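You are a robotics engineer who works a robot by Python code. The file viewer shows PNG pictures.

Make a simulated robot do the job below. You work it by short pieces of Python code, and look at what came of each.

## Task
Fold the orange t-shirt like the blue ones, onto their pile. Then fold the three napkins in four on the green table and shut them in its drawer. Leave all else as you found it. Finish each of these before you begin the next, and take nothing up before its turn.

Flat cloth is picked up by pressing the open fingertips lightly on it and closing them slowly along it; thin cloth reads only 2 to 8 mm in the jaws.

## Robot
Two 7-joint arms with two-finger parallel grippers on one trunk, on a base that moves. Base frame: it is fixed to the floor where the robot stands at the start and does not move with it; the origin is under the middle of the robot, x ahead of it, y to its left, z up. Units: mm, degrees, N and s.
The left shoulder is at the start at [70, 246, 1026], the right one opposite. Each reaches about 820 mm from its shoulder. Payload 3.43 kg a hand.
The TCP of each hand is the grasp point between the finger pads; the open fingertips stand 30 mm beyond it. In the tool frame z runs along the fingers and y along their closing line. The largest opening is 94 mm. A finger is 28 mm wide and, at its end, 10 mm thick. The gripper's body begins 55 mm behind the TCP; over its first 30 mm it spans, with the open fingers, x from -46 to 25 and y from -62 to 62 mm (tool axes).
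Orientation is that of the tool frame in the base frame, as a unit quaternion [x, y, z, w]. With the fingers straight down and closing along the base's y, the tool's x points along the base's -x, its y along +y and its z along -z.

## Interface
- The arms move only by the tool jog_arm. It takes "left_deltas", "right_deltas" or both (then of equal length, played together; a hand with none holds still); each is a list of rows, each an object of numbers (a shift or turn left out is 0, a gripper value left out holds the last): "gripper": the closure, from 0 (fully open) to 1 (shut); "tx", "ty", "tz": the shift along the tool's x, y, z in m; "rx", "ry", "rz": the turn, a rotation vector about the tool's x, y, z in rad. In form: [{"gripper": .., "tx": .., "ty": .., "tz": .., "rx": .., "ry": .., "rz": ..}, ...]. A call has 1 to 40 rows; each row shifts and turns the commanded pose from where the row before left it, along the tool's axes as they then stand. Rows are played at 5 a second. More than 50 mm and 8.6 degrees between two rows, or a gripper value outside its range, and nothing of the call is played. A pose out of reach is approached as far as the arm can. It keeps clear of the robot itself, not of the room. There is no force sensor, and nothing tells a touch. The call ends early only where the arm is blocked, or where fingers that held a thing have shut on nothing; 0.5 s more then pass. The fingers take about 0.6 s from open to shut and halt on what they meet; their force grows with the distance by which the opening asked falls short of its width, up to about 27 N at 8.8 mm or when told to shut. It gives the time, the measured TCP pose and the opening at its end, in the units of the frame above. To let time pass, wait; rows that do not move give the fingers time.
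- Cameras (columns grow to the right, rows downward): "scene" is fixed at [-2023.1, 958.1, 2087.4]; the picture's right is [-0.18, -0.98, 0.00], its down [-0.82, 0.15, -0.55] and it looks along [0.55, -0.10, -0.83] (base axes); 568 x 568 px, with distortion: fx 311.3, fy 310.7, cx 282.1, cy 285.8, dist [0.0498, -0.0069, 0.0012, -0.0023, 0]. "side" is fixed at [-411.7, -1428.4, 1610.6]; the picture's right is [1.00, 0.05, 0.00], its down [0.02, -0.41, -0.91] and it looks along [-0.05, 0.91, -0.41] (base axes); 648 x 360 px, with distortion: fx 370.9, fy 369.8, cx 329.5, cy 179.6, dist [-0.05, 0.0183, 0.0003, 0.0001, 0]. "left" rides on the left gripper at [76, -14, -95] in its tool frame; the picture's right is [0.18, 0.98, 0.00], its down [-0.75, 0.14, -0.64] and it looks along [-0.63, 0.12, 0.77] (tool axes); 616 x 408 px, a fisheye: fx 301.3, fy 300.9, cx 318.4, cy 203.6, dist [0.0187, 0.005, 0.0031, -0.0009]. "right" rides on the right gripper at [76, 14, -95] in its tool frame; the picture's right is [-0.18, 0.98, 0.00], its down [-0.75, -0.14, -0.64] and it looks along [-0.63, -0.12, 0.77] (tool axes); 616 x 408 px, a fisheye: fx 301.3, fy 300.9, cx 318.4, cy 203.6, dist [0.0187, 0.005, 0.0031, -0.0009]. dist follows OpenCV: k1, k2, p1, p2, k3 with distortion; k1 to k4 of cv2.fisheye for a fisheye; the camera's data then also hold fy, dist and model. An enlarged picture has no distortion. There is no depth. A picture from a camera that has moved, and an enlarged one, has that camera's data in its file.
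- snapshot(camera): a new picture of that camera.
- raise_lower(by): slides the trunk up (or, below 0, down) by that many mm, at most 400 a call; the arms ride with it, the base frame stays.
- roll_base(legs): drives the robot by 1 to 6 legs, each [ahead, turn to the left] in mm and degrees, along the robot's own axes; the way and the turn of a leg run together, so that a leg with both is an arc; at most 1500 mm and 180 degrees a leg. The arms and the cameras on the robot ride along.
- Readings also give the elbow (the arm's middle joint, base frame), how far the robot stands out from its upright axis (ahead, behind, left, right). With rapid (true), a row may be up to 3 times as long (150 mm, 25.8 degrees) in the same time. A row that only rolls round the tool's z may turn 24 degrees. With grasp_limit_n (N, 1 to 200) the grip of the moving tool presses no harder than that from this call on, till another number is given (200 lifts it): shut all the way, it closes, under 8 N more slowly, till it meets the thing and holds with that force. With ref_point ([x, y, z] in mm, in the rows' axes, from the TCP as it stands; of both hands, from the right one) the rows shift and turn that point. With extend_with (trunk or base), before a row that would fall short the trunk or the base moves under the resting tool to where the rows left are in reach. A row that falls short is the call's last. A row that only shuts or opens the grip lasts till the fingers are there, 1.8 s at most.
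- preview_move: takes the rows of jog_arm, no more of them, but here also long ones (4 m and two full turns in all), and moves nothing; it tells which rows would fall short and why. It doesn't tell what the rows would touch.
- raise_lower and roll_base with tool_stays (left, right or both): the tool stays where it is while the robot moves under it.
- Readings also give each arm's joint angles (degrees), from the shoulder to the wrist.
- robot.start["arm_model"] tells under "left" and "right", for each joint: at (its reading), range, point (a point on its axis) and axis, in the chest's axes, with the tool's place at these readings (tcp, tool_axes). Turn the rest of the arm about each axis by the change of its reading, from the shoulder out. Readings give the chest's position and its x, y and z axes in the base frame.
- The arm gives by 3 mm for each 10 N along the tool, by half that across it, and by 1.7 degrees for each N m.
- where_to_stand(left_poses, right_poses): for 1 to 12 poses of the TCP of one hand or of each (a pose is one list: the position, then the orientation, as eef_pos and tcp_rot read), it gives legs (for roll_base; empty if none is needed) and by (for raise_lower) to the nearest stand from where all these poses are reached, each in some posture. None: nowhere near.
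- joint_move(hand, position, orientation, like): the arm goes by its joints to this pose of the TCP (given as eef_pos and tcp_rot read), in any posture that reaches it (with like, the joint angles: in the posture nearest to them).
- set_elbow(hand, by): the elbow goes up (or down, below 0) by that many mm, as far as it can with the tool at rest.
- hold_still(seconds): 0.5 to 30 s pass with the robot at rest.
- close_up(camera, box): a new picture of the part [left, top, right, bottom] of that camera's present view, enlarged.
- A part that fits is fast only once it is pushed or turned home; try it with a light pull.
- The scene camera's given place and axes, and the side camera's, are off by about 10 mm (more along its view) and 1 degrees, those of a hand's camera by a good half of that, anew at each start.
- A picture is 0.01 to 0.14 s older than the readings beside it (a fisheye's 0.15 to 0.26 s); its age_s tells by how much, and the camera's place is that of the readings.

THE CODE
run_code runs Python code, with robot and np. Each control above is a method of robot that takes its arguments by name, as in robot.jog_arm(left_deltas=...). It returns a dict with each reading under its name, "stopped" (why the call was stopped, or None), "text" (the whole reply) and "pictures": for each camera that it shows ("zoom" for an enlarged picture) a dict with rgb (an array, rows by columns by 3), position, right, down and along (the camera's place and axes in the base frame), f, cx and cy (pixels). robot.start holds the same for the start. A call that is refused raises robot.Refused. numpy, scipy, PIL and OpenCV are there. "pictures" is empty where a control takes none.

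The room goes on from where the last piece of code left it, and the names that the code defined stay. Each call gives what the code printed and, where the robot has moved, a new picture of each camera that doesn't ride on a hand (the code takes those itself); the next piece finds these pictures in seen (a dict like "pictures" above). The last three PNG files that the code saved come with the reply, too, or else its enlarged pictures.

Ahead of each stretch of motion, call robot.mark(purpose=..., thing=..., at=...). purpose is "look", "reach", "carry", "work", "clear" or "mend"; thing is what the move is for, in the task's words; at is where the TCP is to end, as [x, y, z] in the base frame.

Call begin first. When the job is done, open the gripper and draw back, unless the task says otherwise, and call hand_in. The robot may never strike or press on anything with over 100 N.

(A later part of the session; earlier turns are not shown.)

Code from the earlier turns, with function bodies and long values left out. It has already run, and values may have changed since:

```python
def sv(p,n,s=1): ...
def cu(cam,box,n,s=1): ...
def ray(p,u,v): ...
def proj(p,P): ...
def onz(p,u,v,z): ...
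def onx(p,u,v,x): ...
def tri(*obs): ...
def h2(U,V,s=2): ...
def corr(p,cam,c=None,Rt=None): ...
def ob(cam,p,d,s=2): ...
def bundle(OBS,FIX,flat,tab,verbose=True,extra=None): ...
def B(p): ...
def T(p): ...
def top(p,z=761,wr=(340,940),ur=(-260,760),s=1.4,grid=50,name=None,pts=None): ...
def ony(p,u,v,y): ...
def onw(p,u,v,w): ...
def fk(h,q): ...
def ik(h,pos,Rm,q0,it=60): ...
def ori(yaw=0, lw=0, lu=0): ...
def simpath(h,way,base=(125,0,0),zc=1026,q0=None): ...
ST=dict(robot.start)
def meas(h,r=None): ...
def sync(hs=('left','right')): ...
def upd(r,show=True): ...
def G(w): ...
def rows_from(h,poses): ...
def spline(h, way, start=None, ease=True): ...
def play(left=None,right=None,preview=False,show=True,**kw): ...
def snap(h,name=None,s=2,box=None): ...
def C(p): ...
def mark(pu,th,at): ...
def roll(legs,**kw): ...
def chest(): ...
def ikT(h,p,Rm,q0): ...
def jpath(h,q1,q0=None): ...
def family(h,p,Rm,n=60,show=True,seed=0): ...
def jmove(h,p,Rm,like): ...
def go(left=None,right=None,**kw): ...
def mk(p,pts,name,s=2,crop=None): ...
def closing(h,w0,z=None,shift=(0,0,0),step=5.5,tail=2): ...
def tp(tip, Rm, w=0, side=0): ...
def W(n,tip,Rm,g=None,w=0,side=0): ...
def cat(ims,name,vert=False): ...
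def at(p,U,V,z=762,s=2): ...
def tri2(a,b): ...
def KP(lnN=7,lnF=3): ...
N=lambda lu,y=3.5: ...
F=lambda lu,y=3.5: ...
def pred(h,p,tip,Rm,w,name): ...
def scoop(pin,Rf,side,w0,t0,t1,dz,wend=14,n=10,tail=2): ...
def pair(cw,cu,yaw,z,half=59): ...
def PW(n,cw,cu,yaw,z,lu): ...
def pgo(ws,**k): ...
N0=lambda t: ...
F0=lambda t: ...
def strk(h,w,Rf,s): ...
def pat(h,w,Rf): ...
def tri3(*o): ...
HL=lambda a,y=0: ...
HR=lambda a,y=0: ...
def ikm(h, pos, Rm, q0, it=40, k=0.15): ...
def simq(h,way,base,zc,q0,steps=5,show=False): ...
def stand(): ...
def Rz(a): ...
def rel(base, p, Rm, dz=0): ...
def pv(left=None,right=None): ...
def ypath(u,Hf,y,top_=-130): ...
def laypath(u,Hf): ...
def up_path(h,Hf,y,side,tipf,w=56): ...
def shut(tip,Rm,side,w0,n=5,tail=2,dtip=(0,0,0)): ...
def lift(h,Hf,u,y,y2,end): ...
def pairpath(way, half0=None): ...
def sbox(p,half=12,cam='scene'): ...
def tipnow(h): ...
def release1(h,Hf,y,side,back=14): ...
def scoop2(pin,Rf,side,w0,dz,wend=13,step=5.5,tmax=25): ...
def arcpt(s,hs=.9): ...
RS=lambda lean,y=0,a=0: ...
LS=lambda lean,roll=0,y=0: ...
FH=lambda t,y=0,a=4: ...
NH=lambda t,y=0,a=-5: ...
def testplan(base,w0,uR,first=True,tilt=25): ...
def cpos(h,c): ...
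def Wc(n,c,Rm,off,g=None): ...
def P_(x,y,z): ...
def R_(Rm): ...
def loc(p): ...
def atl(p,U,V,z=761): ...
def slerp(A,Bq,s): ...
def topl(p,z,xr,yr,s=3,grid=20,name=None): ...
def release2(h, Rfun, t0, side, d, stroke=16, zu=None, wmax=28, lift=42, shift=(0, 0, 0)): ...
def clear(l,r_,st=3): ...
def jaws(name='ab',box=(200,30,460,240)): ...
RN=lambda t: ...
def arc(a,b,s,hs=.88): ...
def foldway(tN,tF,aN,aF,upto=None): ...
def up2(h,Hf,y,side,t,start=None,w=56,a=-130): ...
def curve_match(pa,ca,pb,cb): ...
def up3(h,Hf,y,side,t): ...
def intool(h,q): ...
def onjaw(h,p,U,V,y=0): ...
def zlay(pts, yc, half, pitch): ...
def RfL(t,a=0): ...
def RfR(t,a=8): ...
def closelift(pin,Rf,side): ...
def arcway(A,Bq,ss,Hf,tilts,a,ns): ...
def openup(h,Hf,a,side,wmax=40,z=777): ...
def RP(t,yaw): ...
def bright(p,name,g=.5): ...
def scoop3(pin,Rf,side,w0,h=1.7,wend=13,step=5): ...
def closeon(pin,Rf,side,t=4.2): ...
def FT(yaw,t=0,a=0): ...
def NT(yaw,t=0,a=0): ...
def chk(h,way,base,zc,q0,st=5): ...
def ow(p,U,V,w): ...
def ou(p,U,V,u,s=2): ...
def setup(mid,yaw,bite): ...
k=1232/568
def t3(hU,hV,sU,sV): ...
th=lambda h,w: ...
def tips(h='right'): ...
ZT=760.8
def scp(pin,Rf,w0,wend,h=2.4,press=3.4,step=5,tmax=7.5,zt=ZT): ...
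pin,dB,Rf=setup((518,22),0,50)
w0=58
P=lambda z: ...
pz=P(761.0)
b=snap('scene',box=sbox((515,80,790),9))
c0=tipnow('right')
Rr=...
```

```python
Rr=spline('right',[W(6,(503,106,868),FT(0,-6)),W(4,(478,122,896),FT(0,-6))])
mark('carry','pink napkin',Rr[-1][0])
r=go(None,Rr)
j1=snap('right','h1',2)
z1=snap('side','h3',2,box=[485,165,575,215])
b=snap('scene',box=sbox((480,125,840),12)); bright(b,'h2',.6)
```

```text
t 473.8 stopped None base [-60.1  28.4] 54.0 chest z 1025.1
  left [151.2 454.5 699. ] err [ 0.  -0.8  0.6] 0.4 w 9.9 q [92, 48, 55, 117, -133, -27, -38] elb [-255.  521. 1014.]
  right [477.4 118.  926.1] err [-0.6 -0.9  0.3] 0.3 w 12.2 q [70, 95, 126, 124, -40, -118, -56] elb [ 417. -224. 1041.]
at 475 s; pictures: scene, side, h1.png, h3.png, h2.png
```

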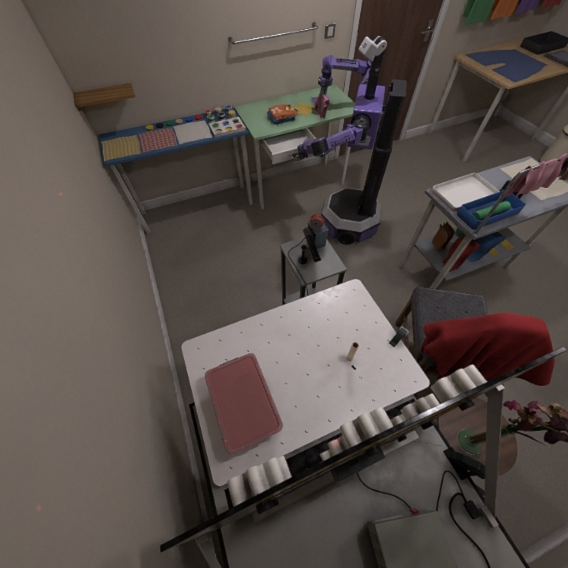

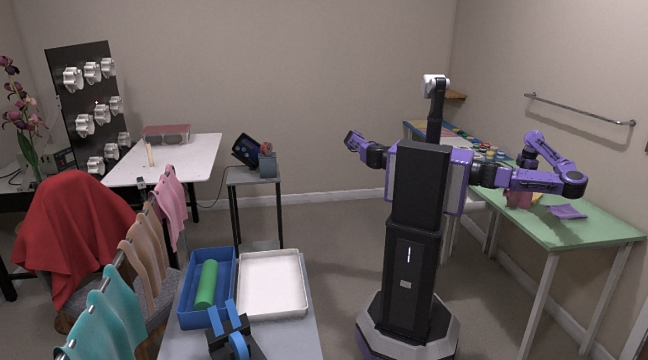

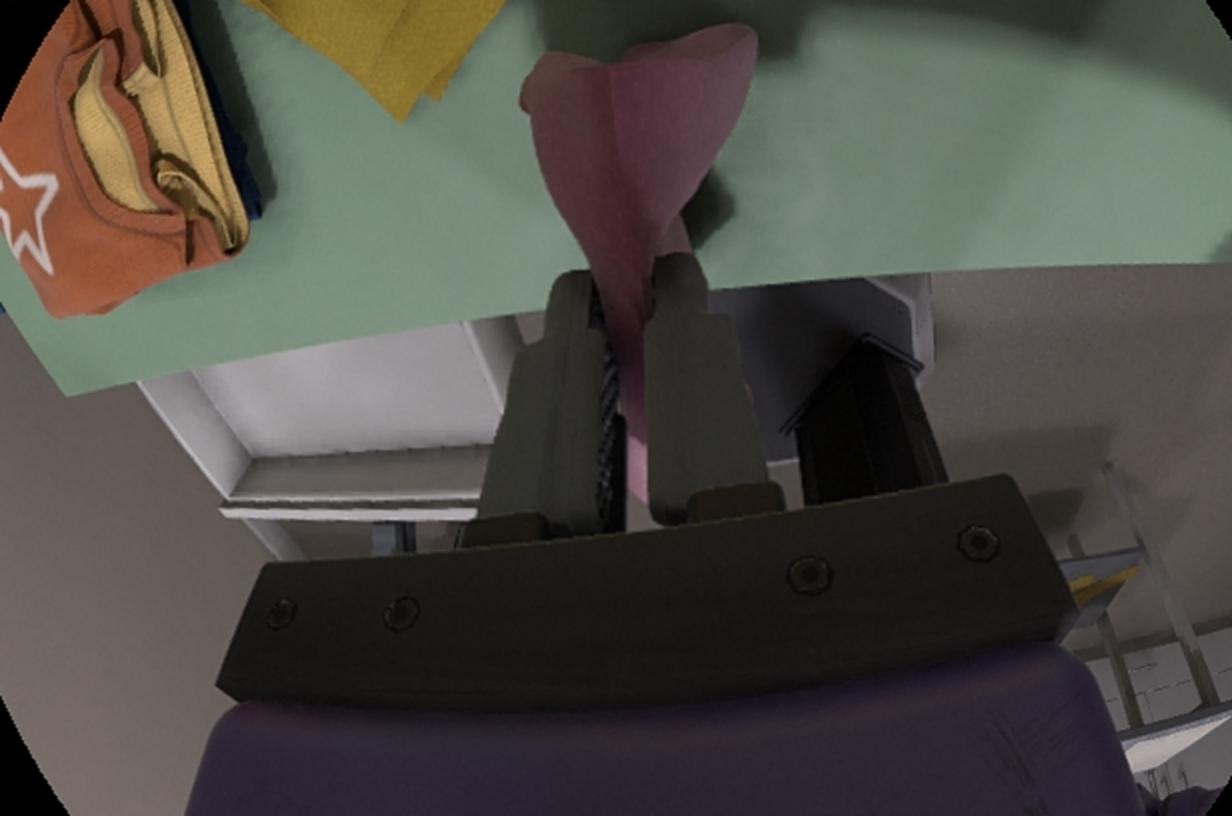

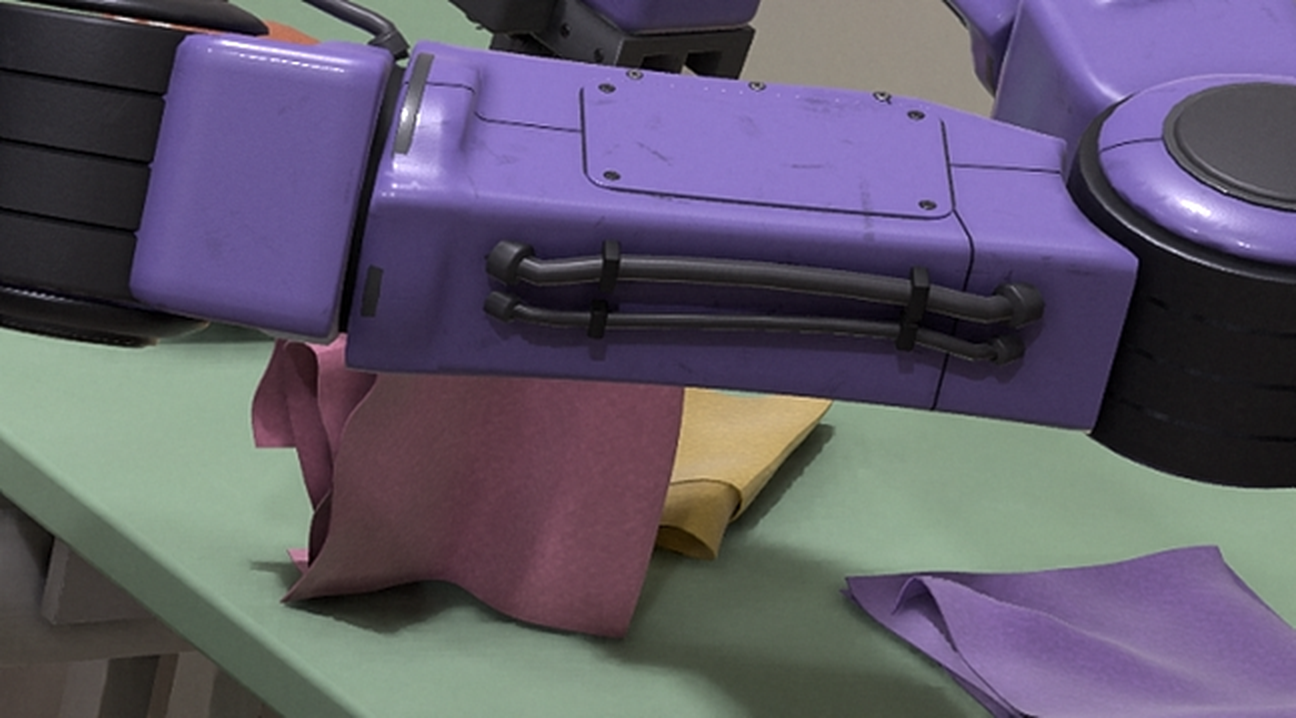

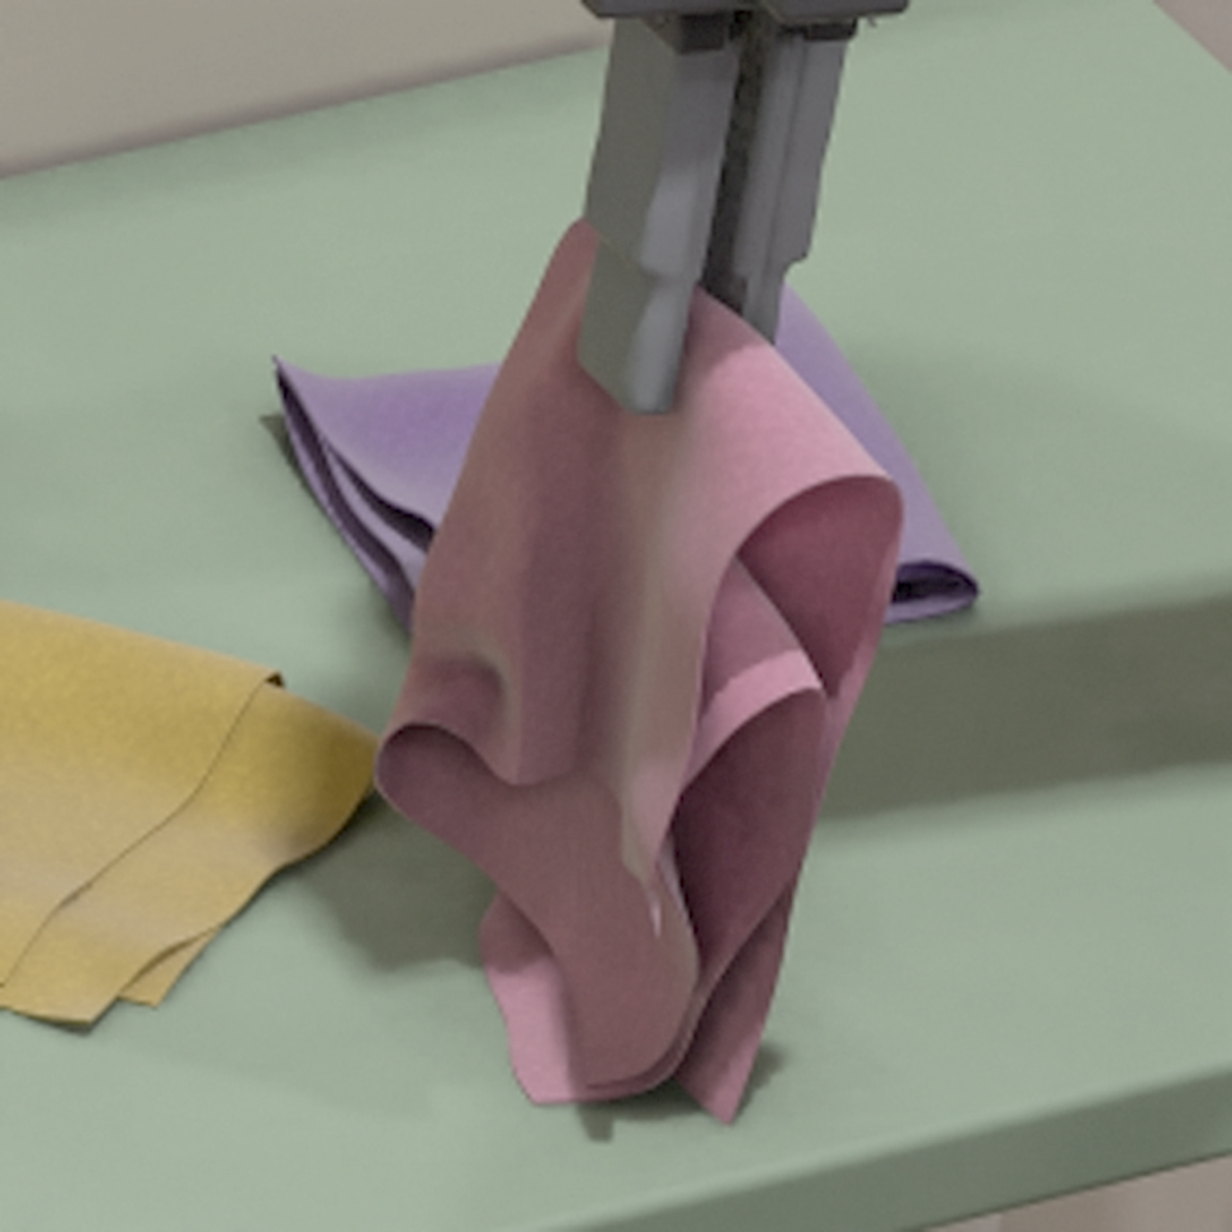

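```python
sc=b
def t4(sU,sV,dU,dV):
    q,e=tri((C(sc),*h2(sU,sV,k)),(C(z1),*h2(dU,dV,2))); return T(q).round(1),e
print('Obot near',t4(730,1122,283,603)); print('I near',t4(535,1103,288,551)); print('Otop near',t4(657,932,255,446))
print('Obot near on table',at(sc,730,1122,761,k).round(1),at(z1,283,603,761).round(1))
print('far corner',[at(z1,628,637,z).round(1) for z in(761,770,780)], 'mid',[at(z1,435,580,z).round(1) for z in(761,770)])
print('yellow check',t4(378,745,715,555), 'purple',t4(275,357,1217,547))
print(tips())
```

```text
Obot near (array([421.5, 120. , 759.2]), [0.1, 0.1])
I near (array([447.6, 156.3, 758.9]), [0.1, 0.1])
Otop near (array([416.9, 145.7, 808.9]), [0.5, 0.5])
Obot near on table [418.7 121.6 761. ] [419.  116.9 761. ]
far corner [array([522.8,  75.1, 761. ]), array([509.8,  60.4, 770. ]), array([495.3,  44.2, 780. ])] mid [array([482.9, 124. , 761. ]), array([470.3, 108.9, 770. ])]
yellow check (array([594.4, 124.3, 763.2]), [1.8, 1.8]) purple (array([751.6,  76.8, 775.9]), [0.4, 0.4])
(array([477.4, 127.3, 896.9]), array([477.3, 110.2, 895.1]))
at 475 s; pictures: none, as the robot has not moved
```

```python
Rr=spline('right',[W(3,(484,100,882),FT(0,-8)),W(4,(494,72,866),FT(0,-10))])
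mark('mend','pink napkin',Rr[-1][0])
r=go(None,Rr)
j1=snap('right','h1',2)
z1=snap('side','h3',2,box=[492,180,564,220])
b=snap('scene',box=sbox((490,90,810),12)); bright(b,'h2',.6); sc=b
```

```text
t 476.7 stopped None base [-60.1  28.4] 54.0 chest z 1024.7
  left [151.1 454.5 698.9] err [-0.1 -0.8  0.5] 0.3 w 9.9 q [92, 48, 55, 117, -132, -27, -38] elb [-255.  521. 1014.]
  right [493.3  66.2 896.3] err [-0.7 -0.6  0.8] 0.1 w 12.2 q [75, 110, 113, 127, -46, -102, -75] elb [ 368. -277. 1055.]
at 477 s; pictures: scene, side, h1.png, h3.png, h2.png
```

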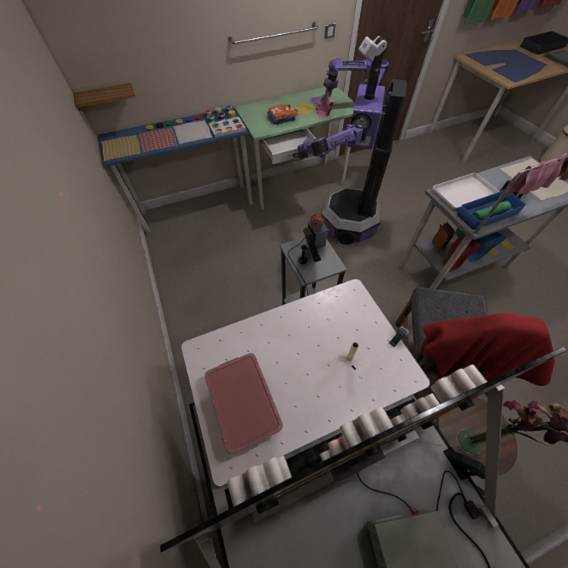

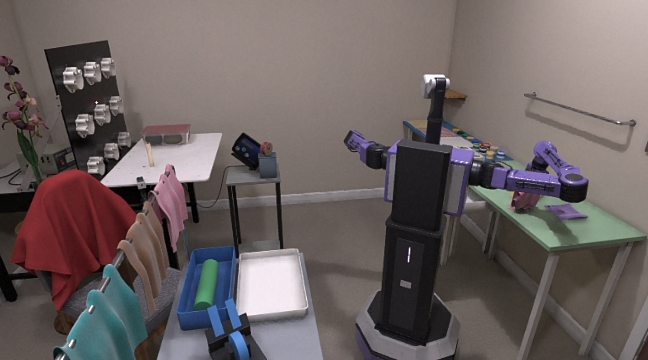

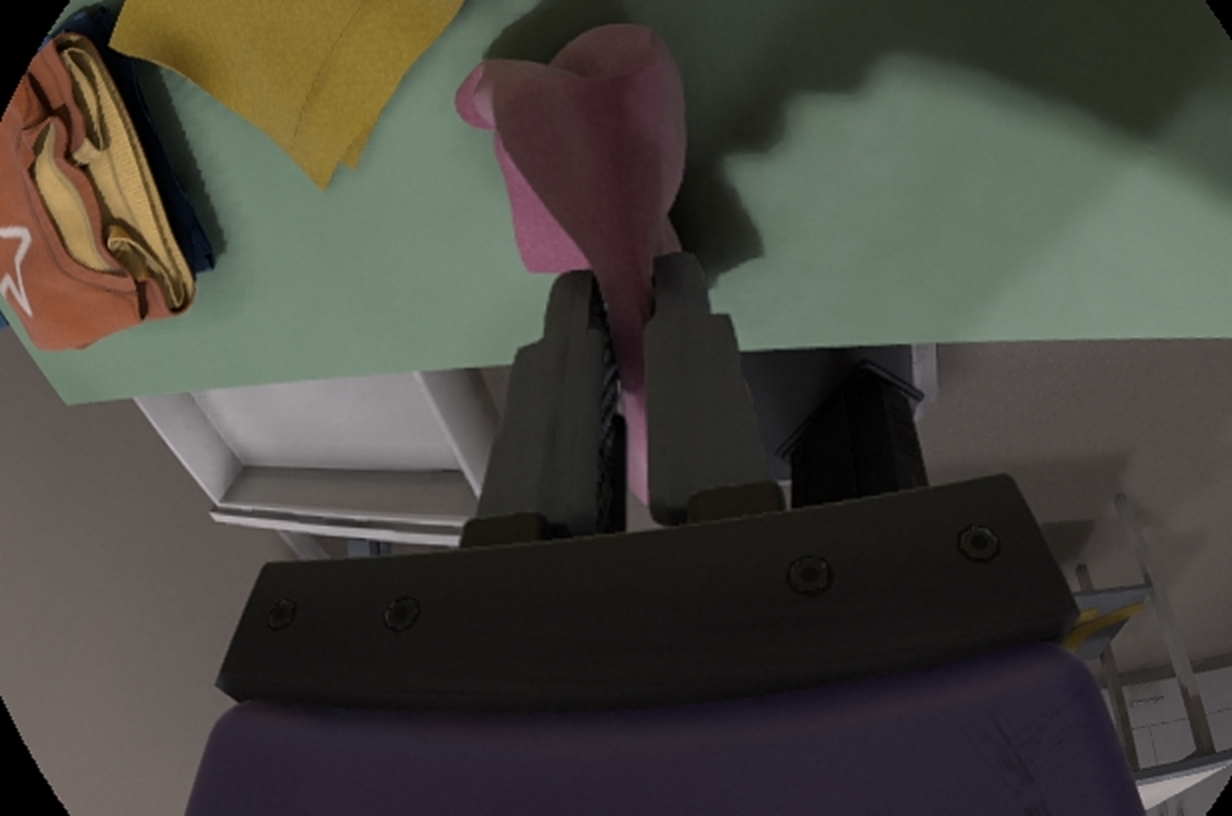

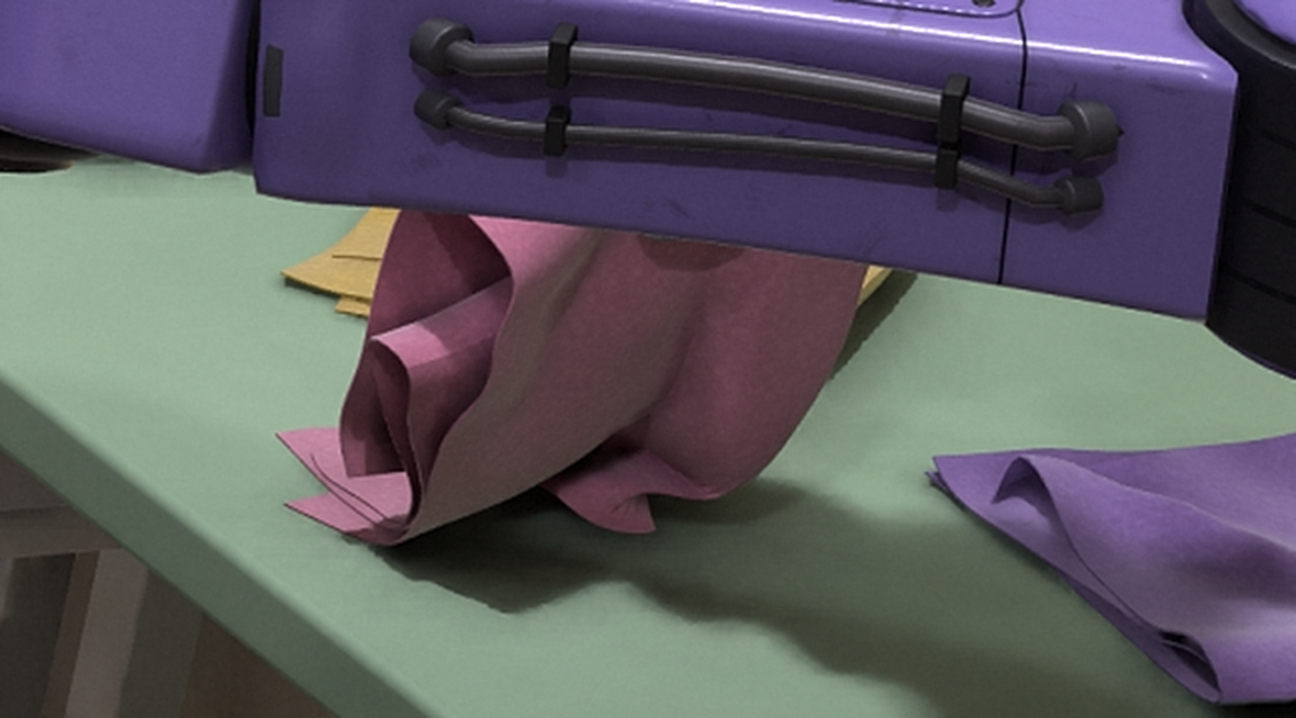

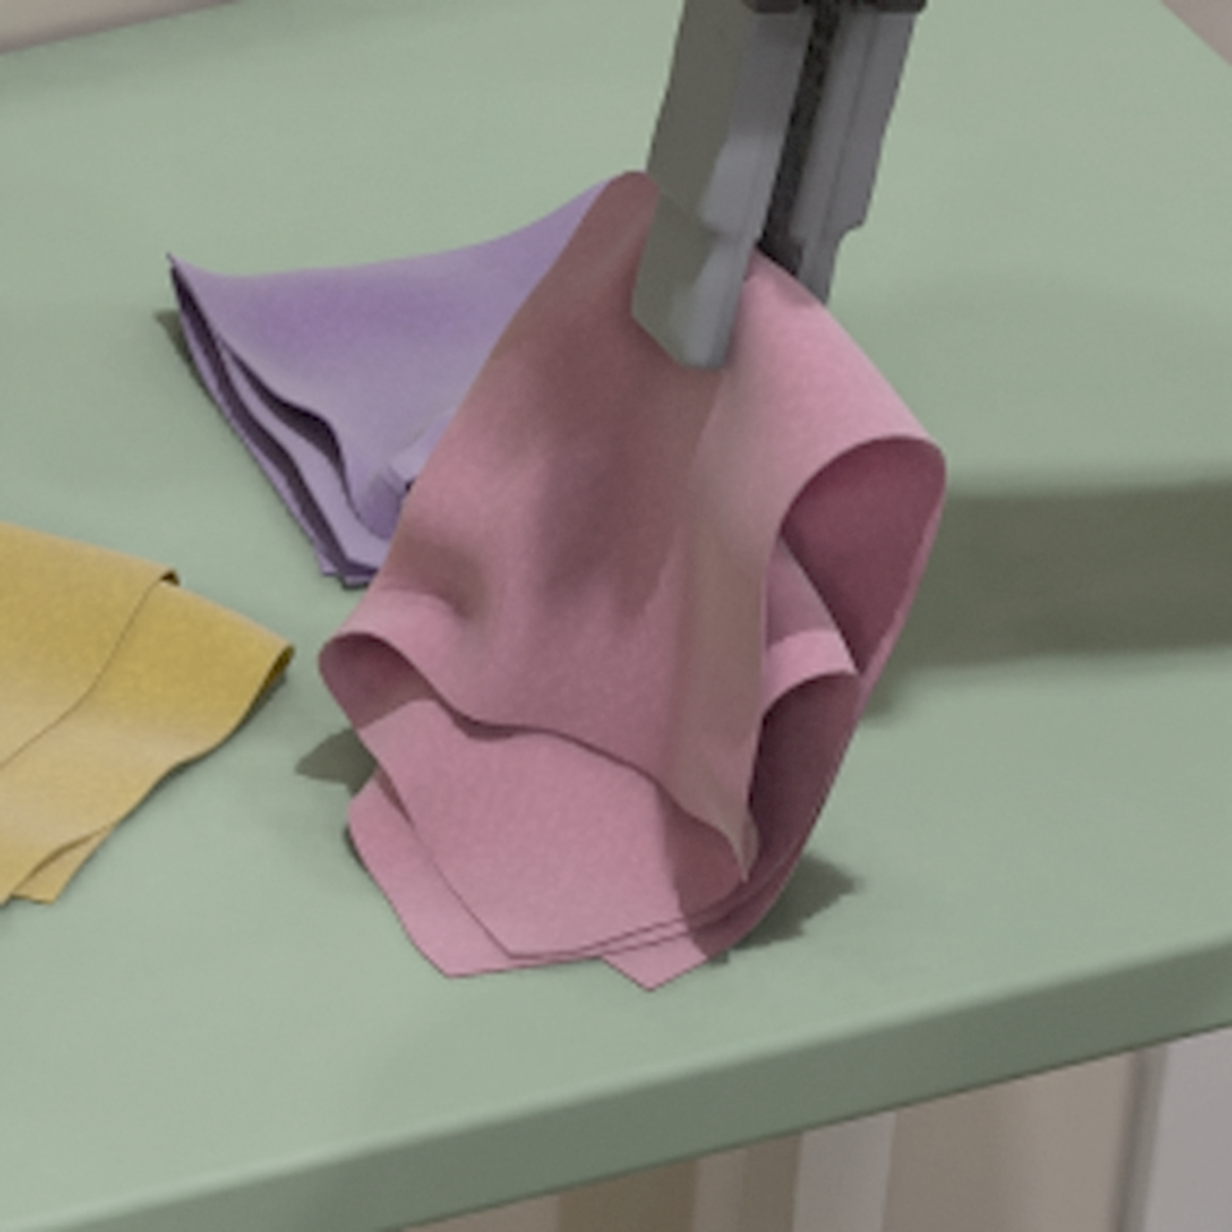

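```python
Rr=spline('right',[W(6,(500,25,868),FT(0,-12))])
mark('mend','pink napkin',Rr[-1][0])
r=go(None,Rr)
j1=snap('right','h1',2)
z1=snap('side','h3',2,box=[497,188,569,228])
b=snap('scene',box=sbox((490,60,810),12)); bright(b,'h2',.6); sc=b
```

```text
t 478.4 stopped None base [-60.   28.5] 54.0 chest z 1024.7
  left [151.1 454.6 698.9] err [-0.  -0.7  0.5] 0.4 w 9.9 q [92, 48, 55, 117, -133, -27, -38] elb [-255.  521. 1014.]
  right [499.6  18.3 897.1] err [-0.4 -0.4 -0.2] 0.3 w 12.2 q [79, 120, 109, 128, -44, -99, -86] elb [ 325. -307. 1057.]
at 479 s; pictures: scene, side, h1.png, h3.png, h2.png
```

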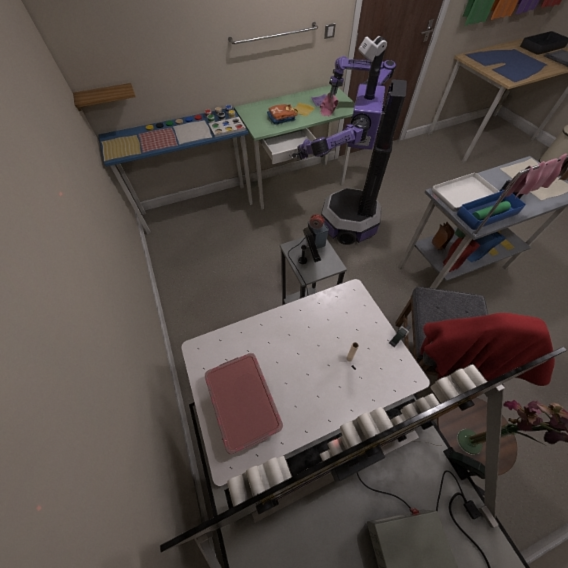

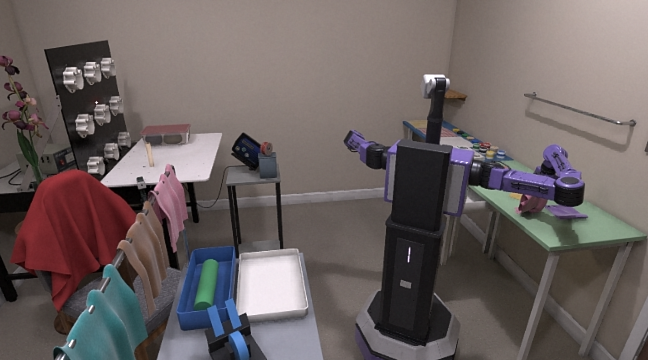

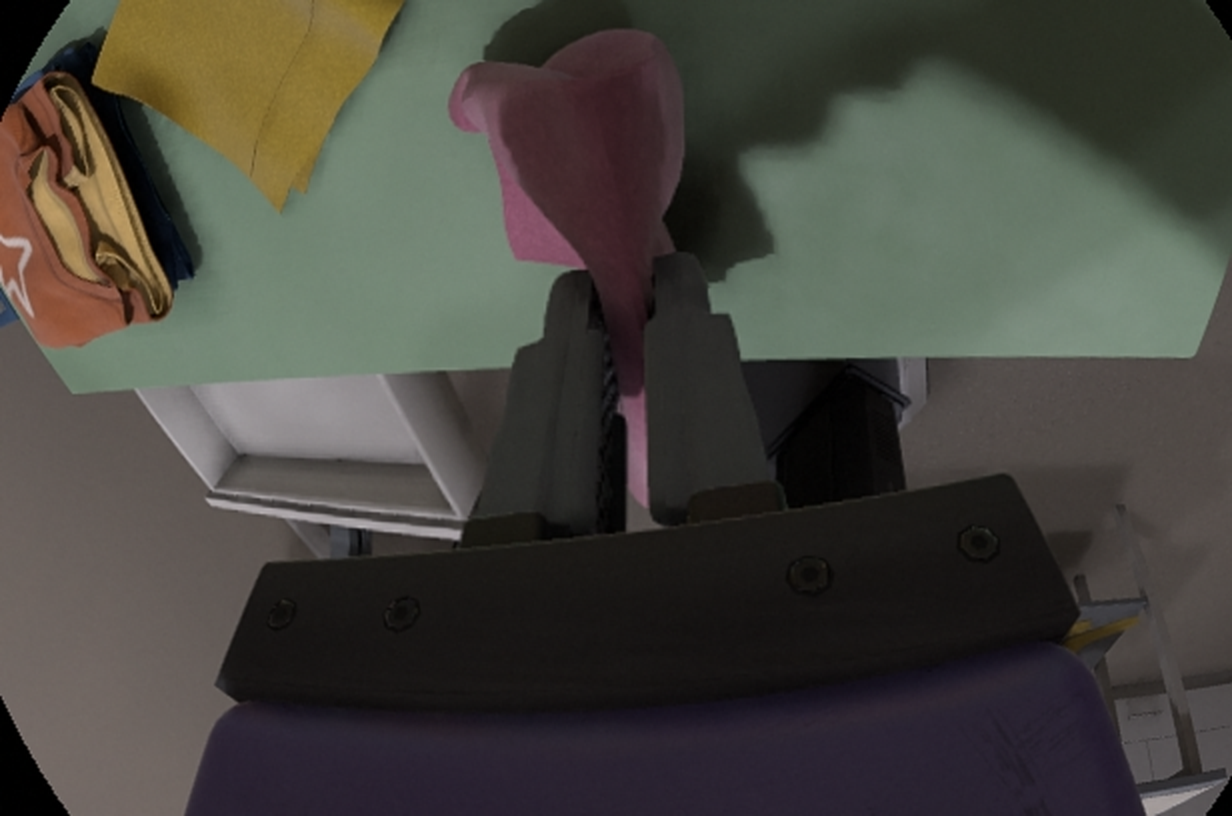

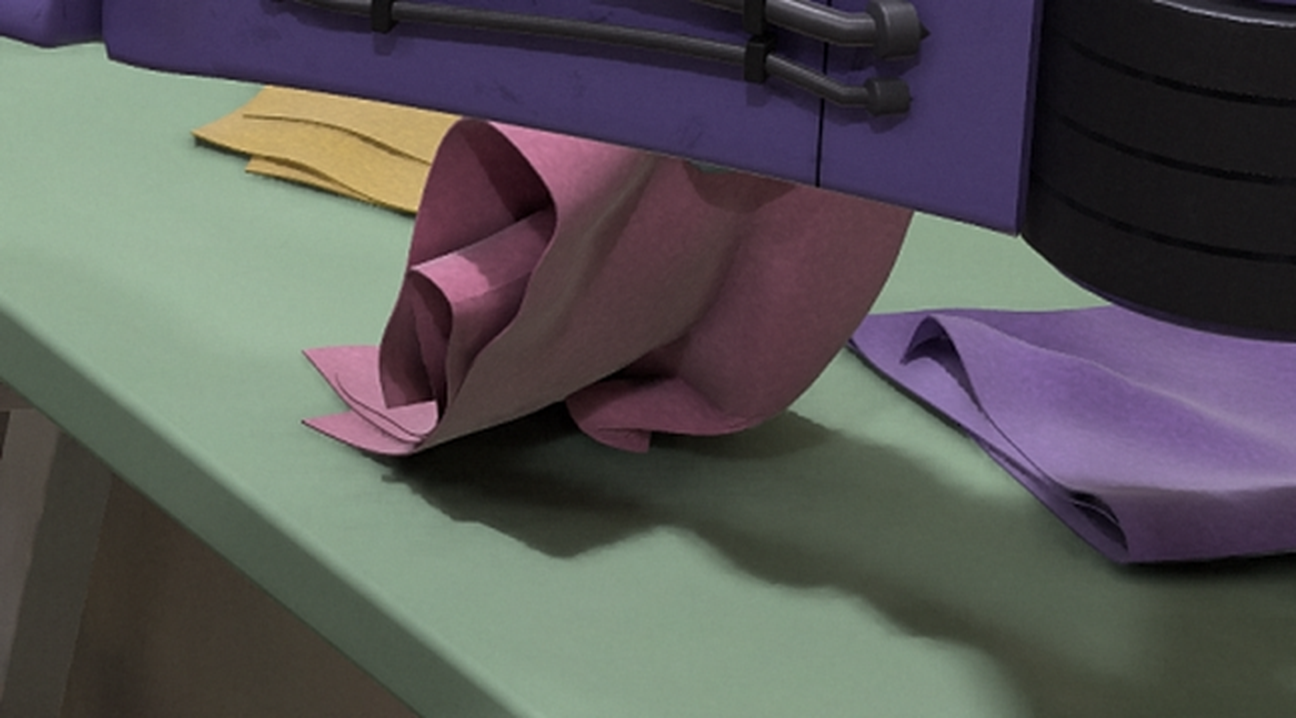

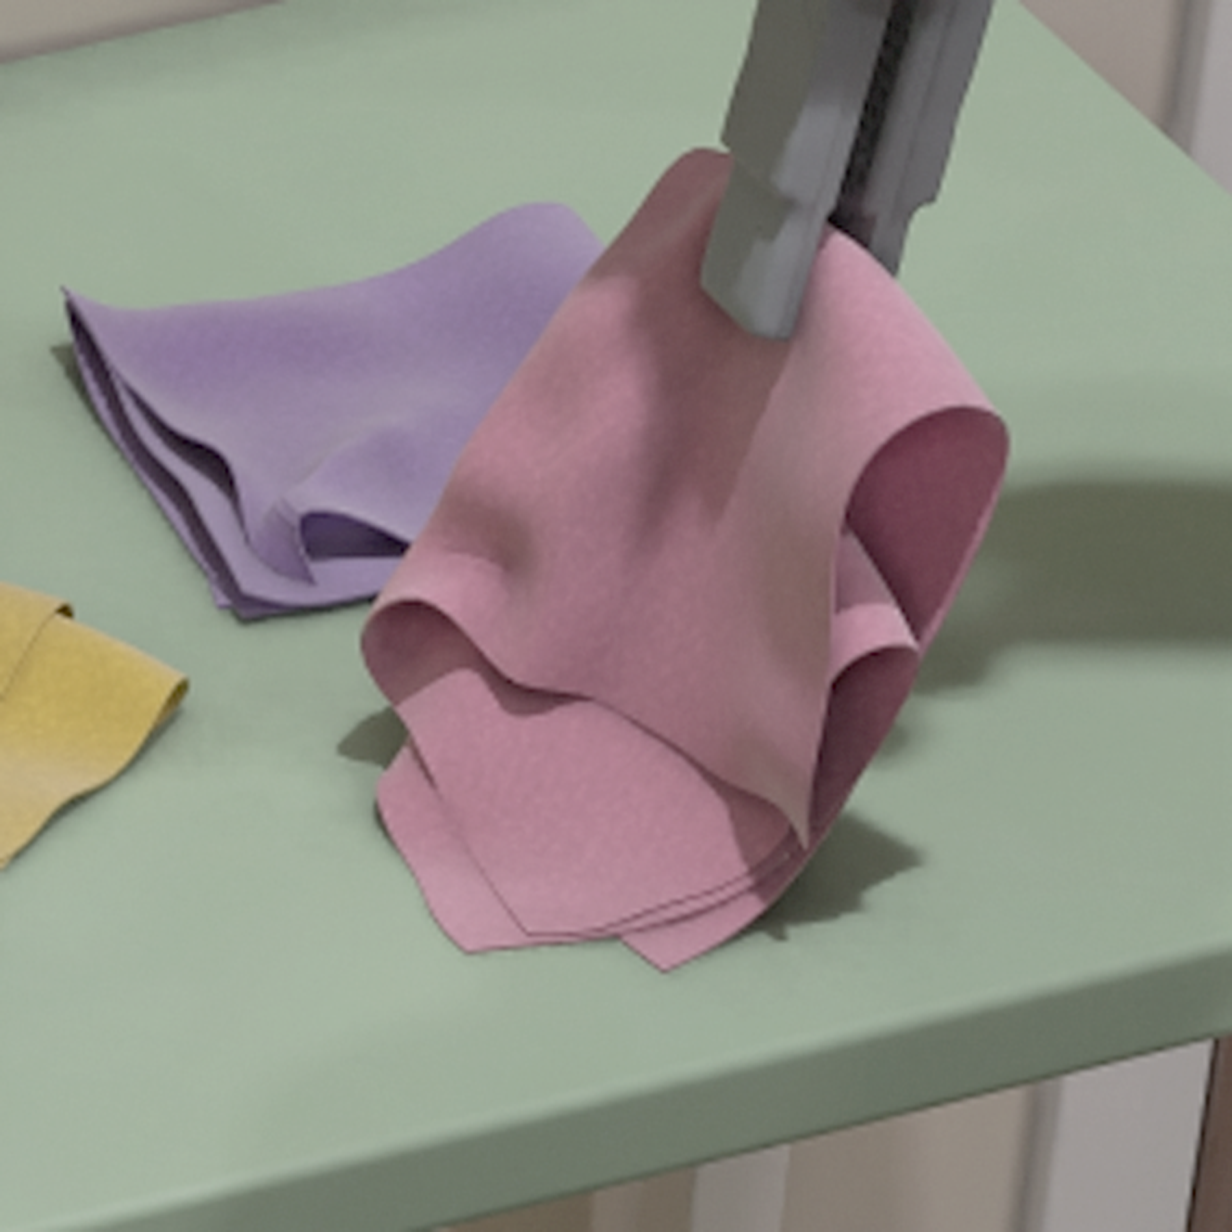

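```python
Rr=spline('right',[W(4,(502,38,882),FT(0,-32)),W(4,(504,40,882),FT(0,-55))])
print(simq('right',[(x[0],x[1]) for x in (Rr[3],Rr[-1])]+[(tp(p_,R__),R__) for p_,R__ in(((504,0,820),FT(0,-55)),((504,-20,772),FT(0,-40)))],stand(),1025,ST['right_joint angles'],4,True))
mark('mend','pink napkin',Rr[-1][0])
r=go(None,Rr)
j1=snap('right','h1',2)
z1=snap('side','h3',2,box=[492,180,572,225])
b=snap('scene',box=sbox((490,70,810),12)); bright(b,'h2',.6); sc=b
```

```text
right [502.  22. 907.] err 0.1 [  98.  128.   93.  129.  -43.  -89. -100.] marg 15.0 4 elbow [ 288. -329. 1004.] wrist [ 502.  -79. 1069.]
right [504.  15. 899.] err 0.2 [  92.  138.   86.  127.  -28.  -65. -135.] marg 9.0 2 elbow [ 238. -345. 1016.] wrist [ 504. -140. 1008.]
right [504. -25. 837.] err 0.2 [  84.  140.   78.  123.  -21.  -60. -156.] marg 7.0 2 elbow [ 228. -347. 1039.] wrist [ 504. -180.  946.]
right [504. -39. 795.] err 0.1 [  76.  137.   80.  124.  -36.  -56. -148.] marg 10.0 2 elbow [ 249. -339. 1067.] wrist [ 504. -161.  941.]
(np.float64(0.1764834760173283), np.float64(6.579351751417022), array([  75.7,  136.7,   80.2,  123.5,  -35.8,  -55.6, -148.1]))
t 480.8 stopped None base [-60.1  28.4] 54.0 chest z 1024.7
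  left [151.  454.5 699. ] err [-0.1 -0.8  0.6] 0.4 w 9.9 q [92, 48, 55, 117, -133, -27, -38] elb [-256.  521. 1014.]
  right [503.2  15.  899.7] err [-0.8 -0.4  0.5] 0.3 w 12.5 q [105, 140, 81, 127, -34, -74, -126] elb [ 234. -338.  967.]
at 481 s; pictures: scene, side, h1.png, h3.png, h2.png
```

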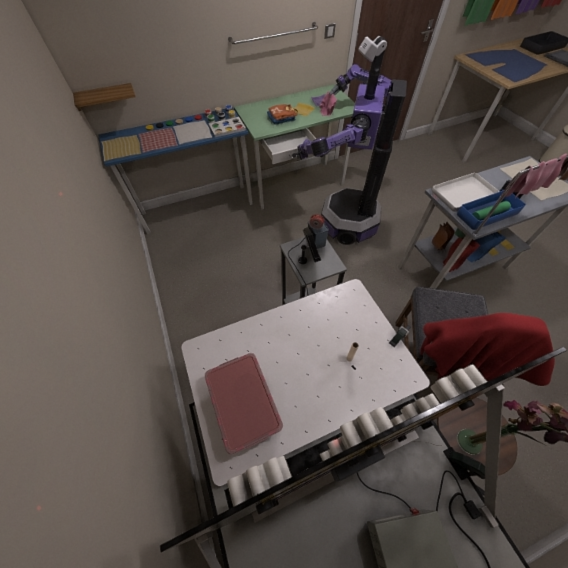

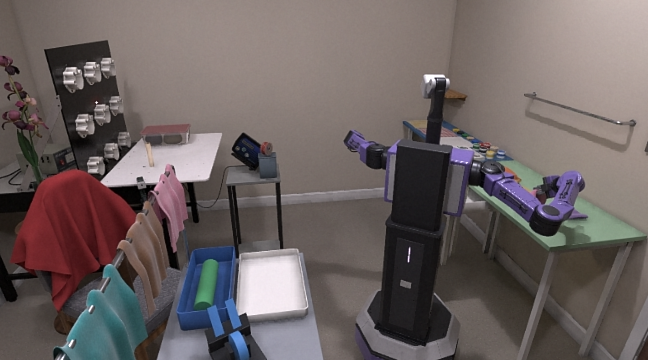

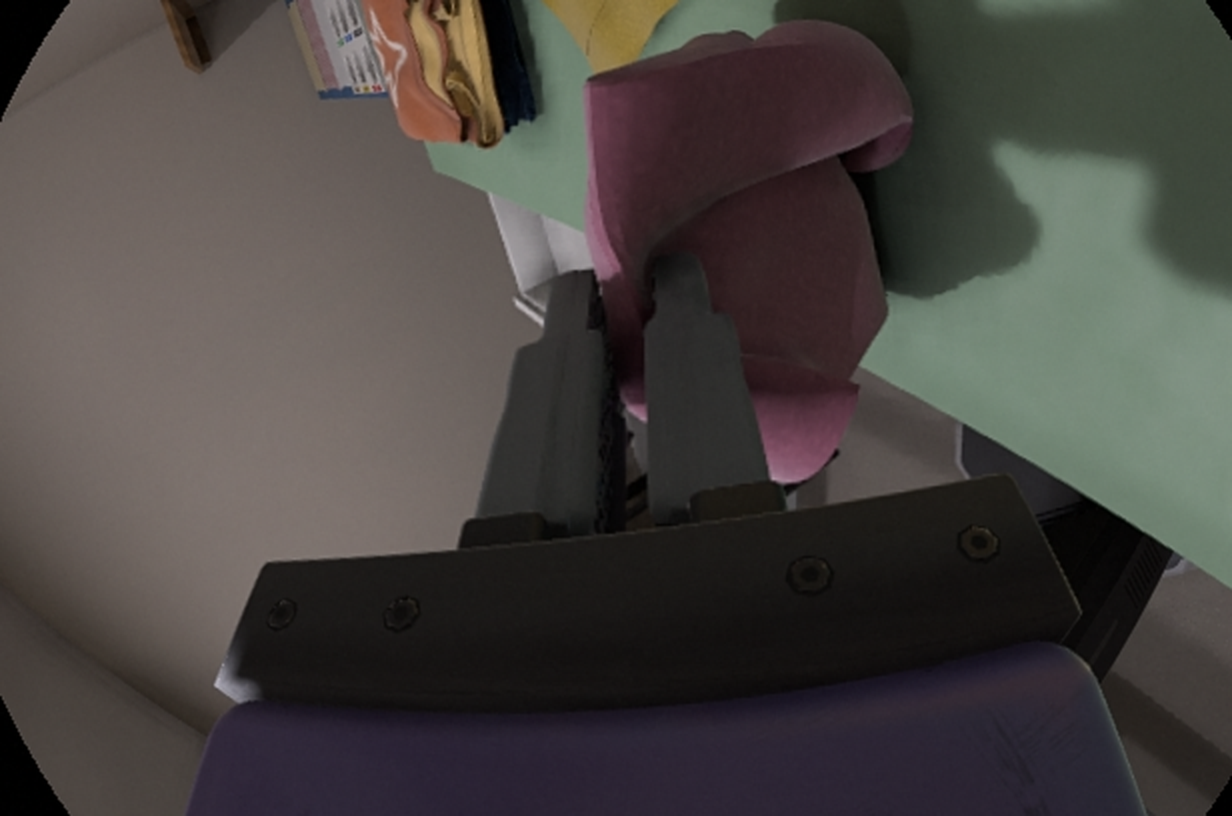

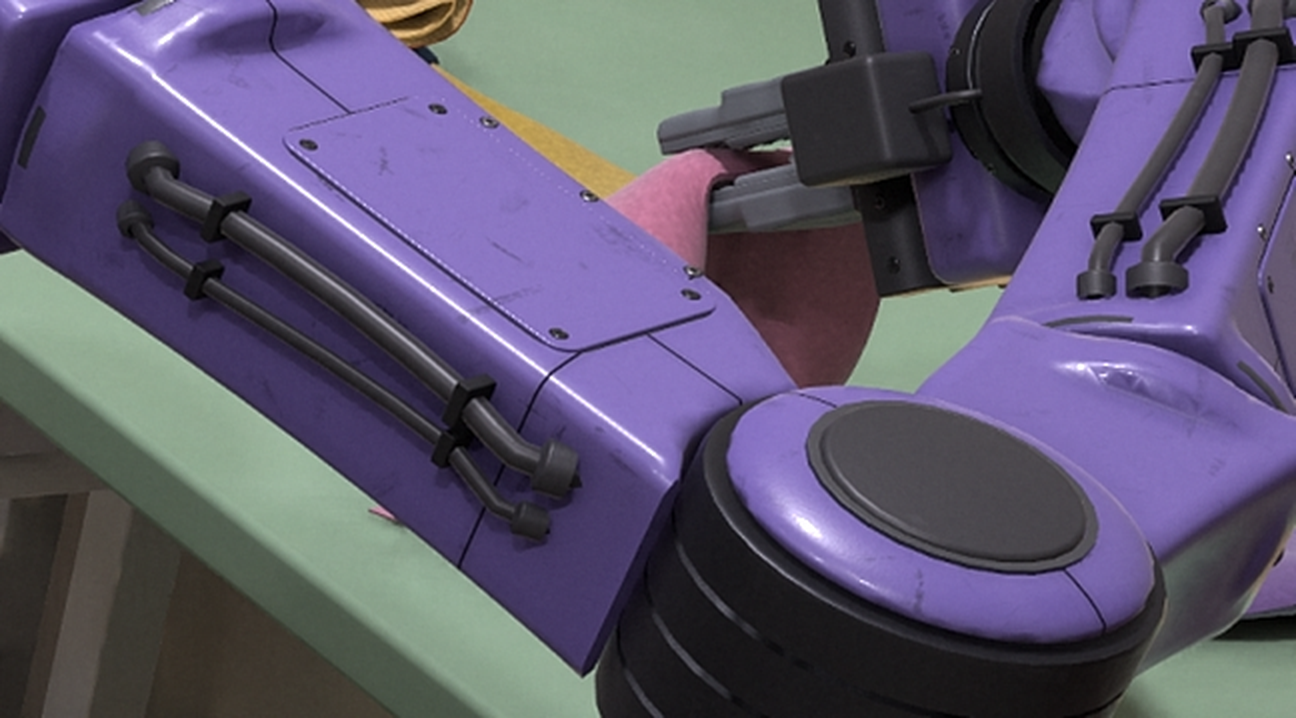

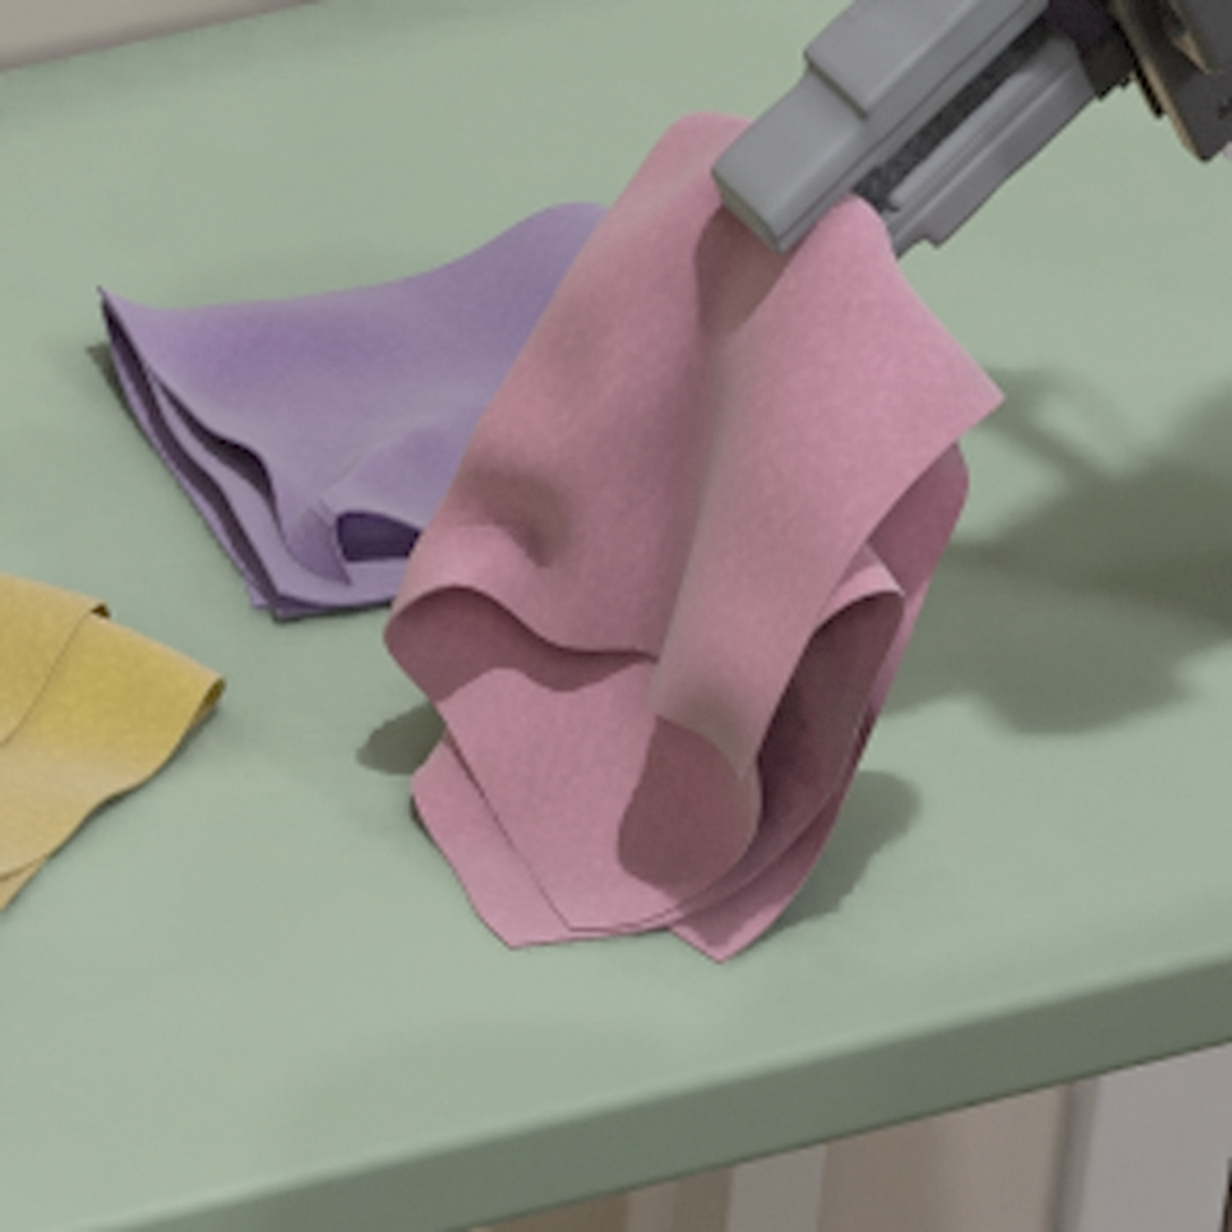

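```python
Rr=spline('right',[W(7,(504,45,882),FT(0,-5)),W(6,(504,20,884),FT(0,38))])
print(simq('right',[(x[0],x[1]) for x in (Rr[6],Rr[-1])],stand(),1025,ST['right_joint angles'],4,True))
mark('mend','pink napkin',Rr[-1][0])
r=go(None,Rr)
j1=snap('right','h1',2)
z1=snap('side','h3',2,box=[492,180,572,225])
b=snap('scene',box=sbox((490,70,810),12)); bright(b,'h2',.6); sc=b
```

```text
right [504.  42. 912.] err 0.2 [  88.  108.  105.  125.  -40. -118.  -68.] marg 19.0 4 elbow [ 374. -277. 1035.] wrist [ 504.   26. 1101.]
right [504.  38. 908.] err 60.1 [  58.   97.  126.  124.  -29. -152.  -38.] marg 12.0 6 elbow [ 414. -232. 1047.] wrist [ 492.   95. 1056.]
(np.float64(60.081703109205954), np.float64(12.399478465637458), array([  57.8,   97.3,  125.8,  123.7,  -28.6, -151.6,  -37.8]))
Traceback (most recent call last):
  File "code257", line 5, in <module>
    r=go(None,Rr)
  File "code15", line 10, in go
    raise RuntimeError('preview: '+r['text'][:700])
RuntimeError: preview: right hand would fall short: row 12, 13 (row 12: joint 3, 6 at its end (1 is at the shoulder); short by 0.0 mm and 7.0 degrees; another posture of the arm reaches the last pose; with extend_with the robot looks for a place from which the rows are in reach)
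at 481 s; pictures: scene, side
```

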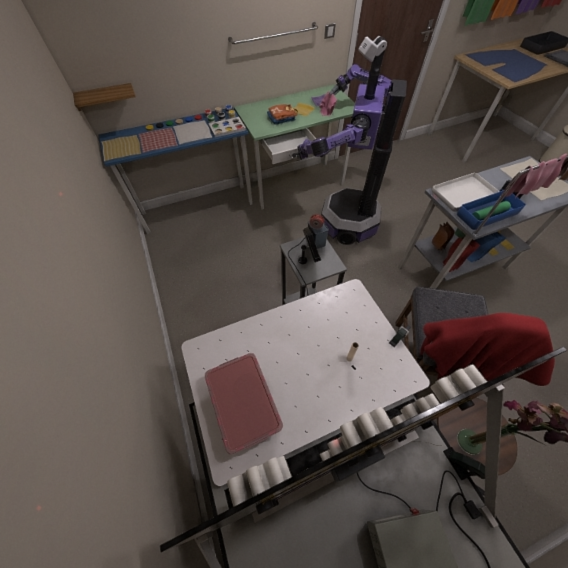

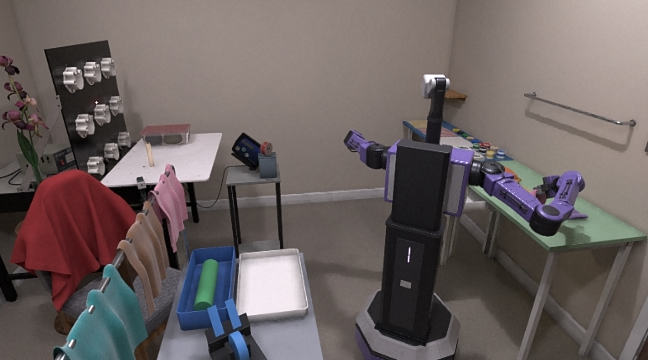

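```python
Rr=spline('right',[W(7,(504,45,882),FT(0,-5)),W(4,(504,25,884),FT(0,23))])
mark('mend','pink napkin',Rr[-1][0])
r=go(None,Rr)
j1=snap('right','h1',2)
z1=snap('side','h3',2,box=[492,180,572,225])
b=snap('scene',box=sbox((490,70,810),12)); bright(b,'h2',.6); sc=b
```

```text
t 483.7 stopped None base [-60.1  28.4] 54.0 chest z 1024.7
  left [151.4 454.5 698.9] err [ 0.3 -0.8  0.5] 0.4 w 9.9 q [92, 48, 55, 117, -133, -27, -38] elb [-255.  521. 1014.]
  right [503.9  35.  911.1] err [-0.1 -1.7 -0.5] 1.1 w 11.8 q [43, 94, 146, 119, -11, -165, -25] elb [ 422. -217. 1045.]
at 484 s; pictures: scene, side, h1.png, h3.png, h2.png
```

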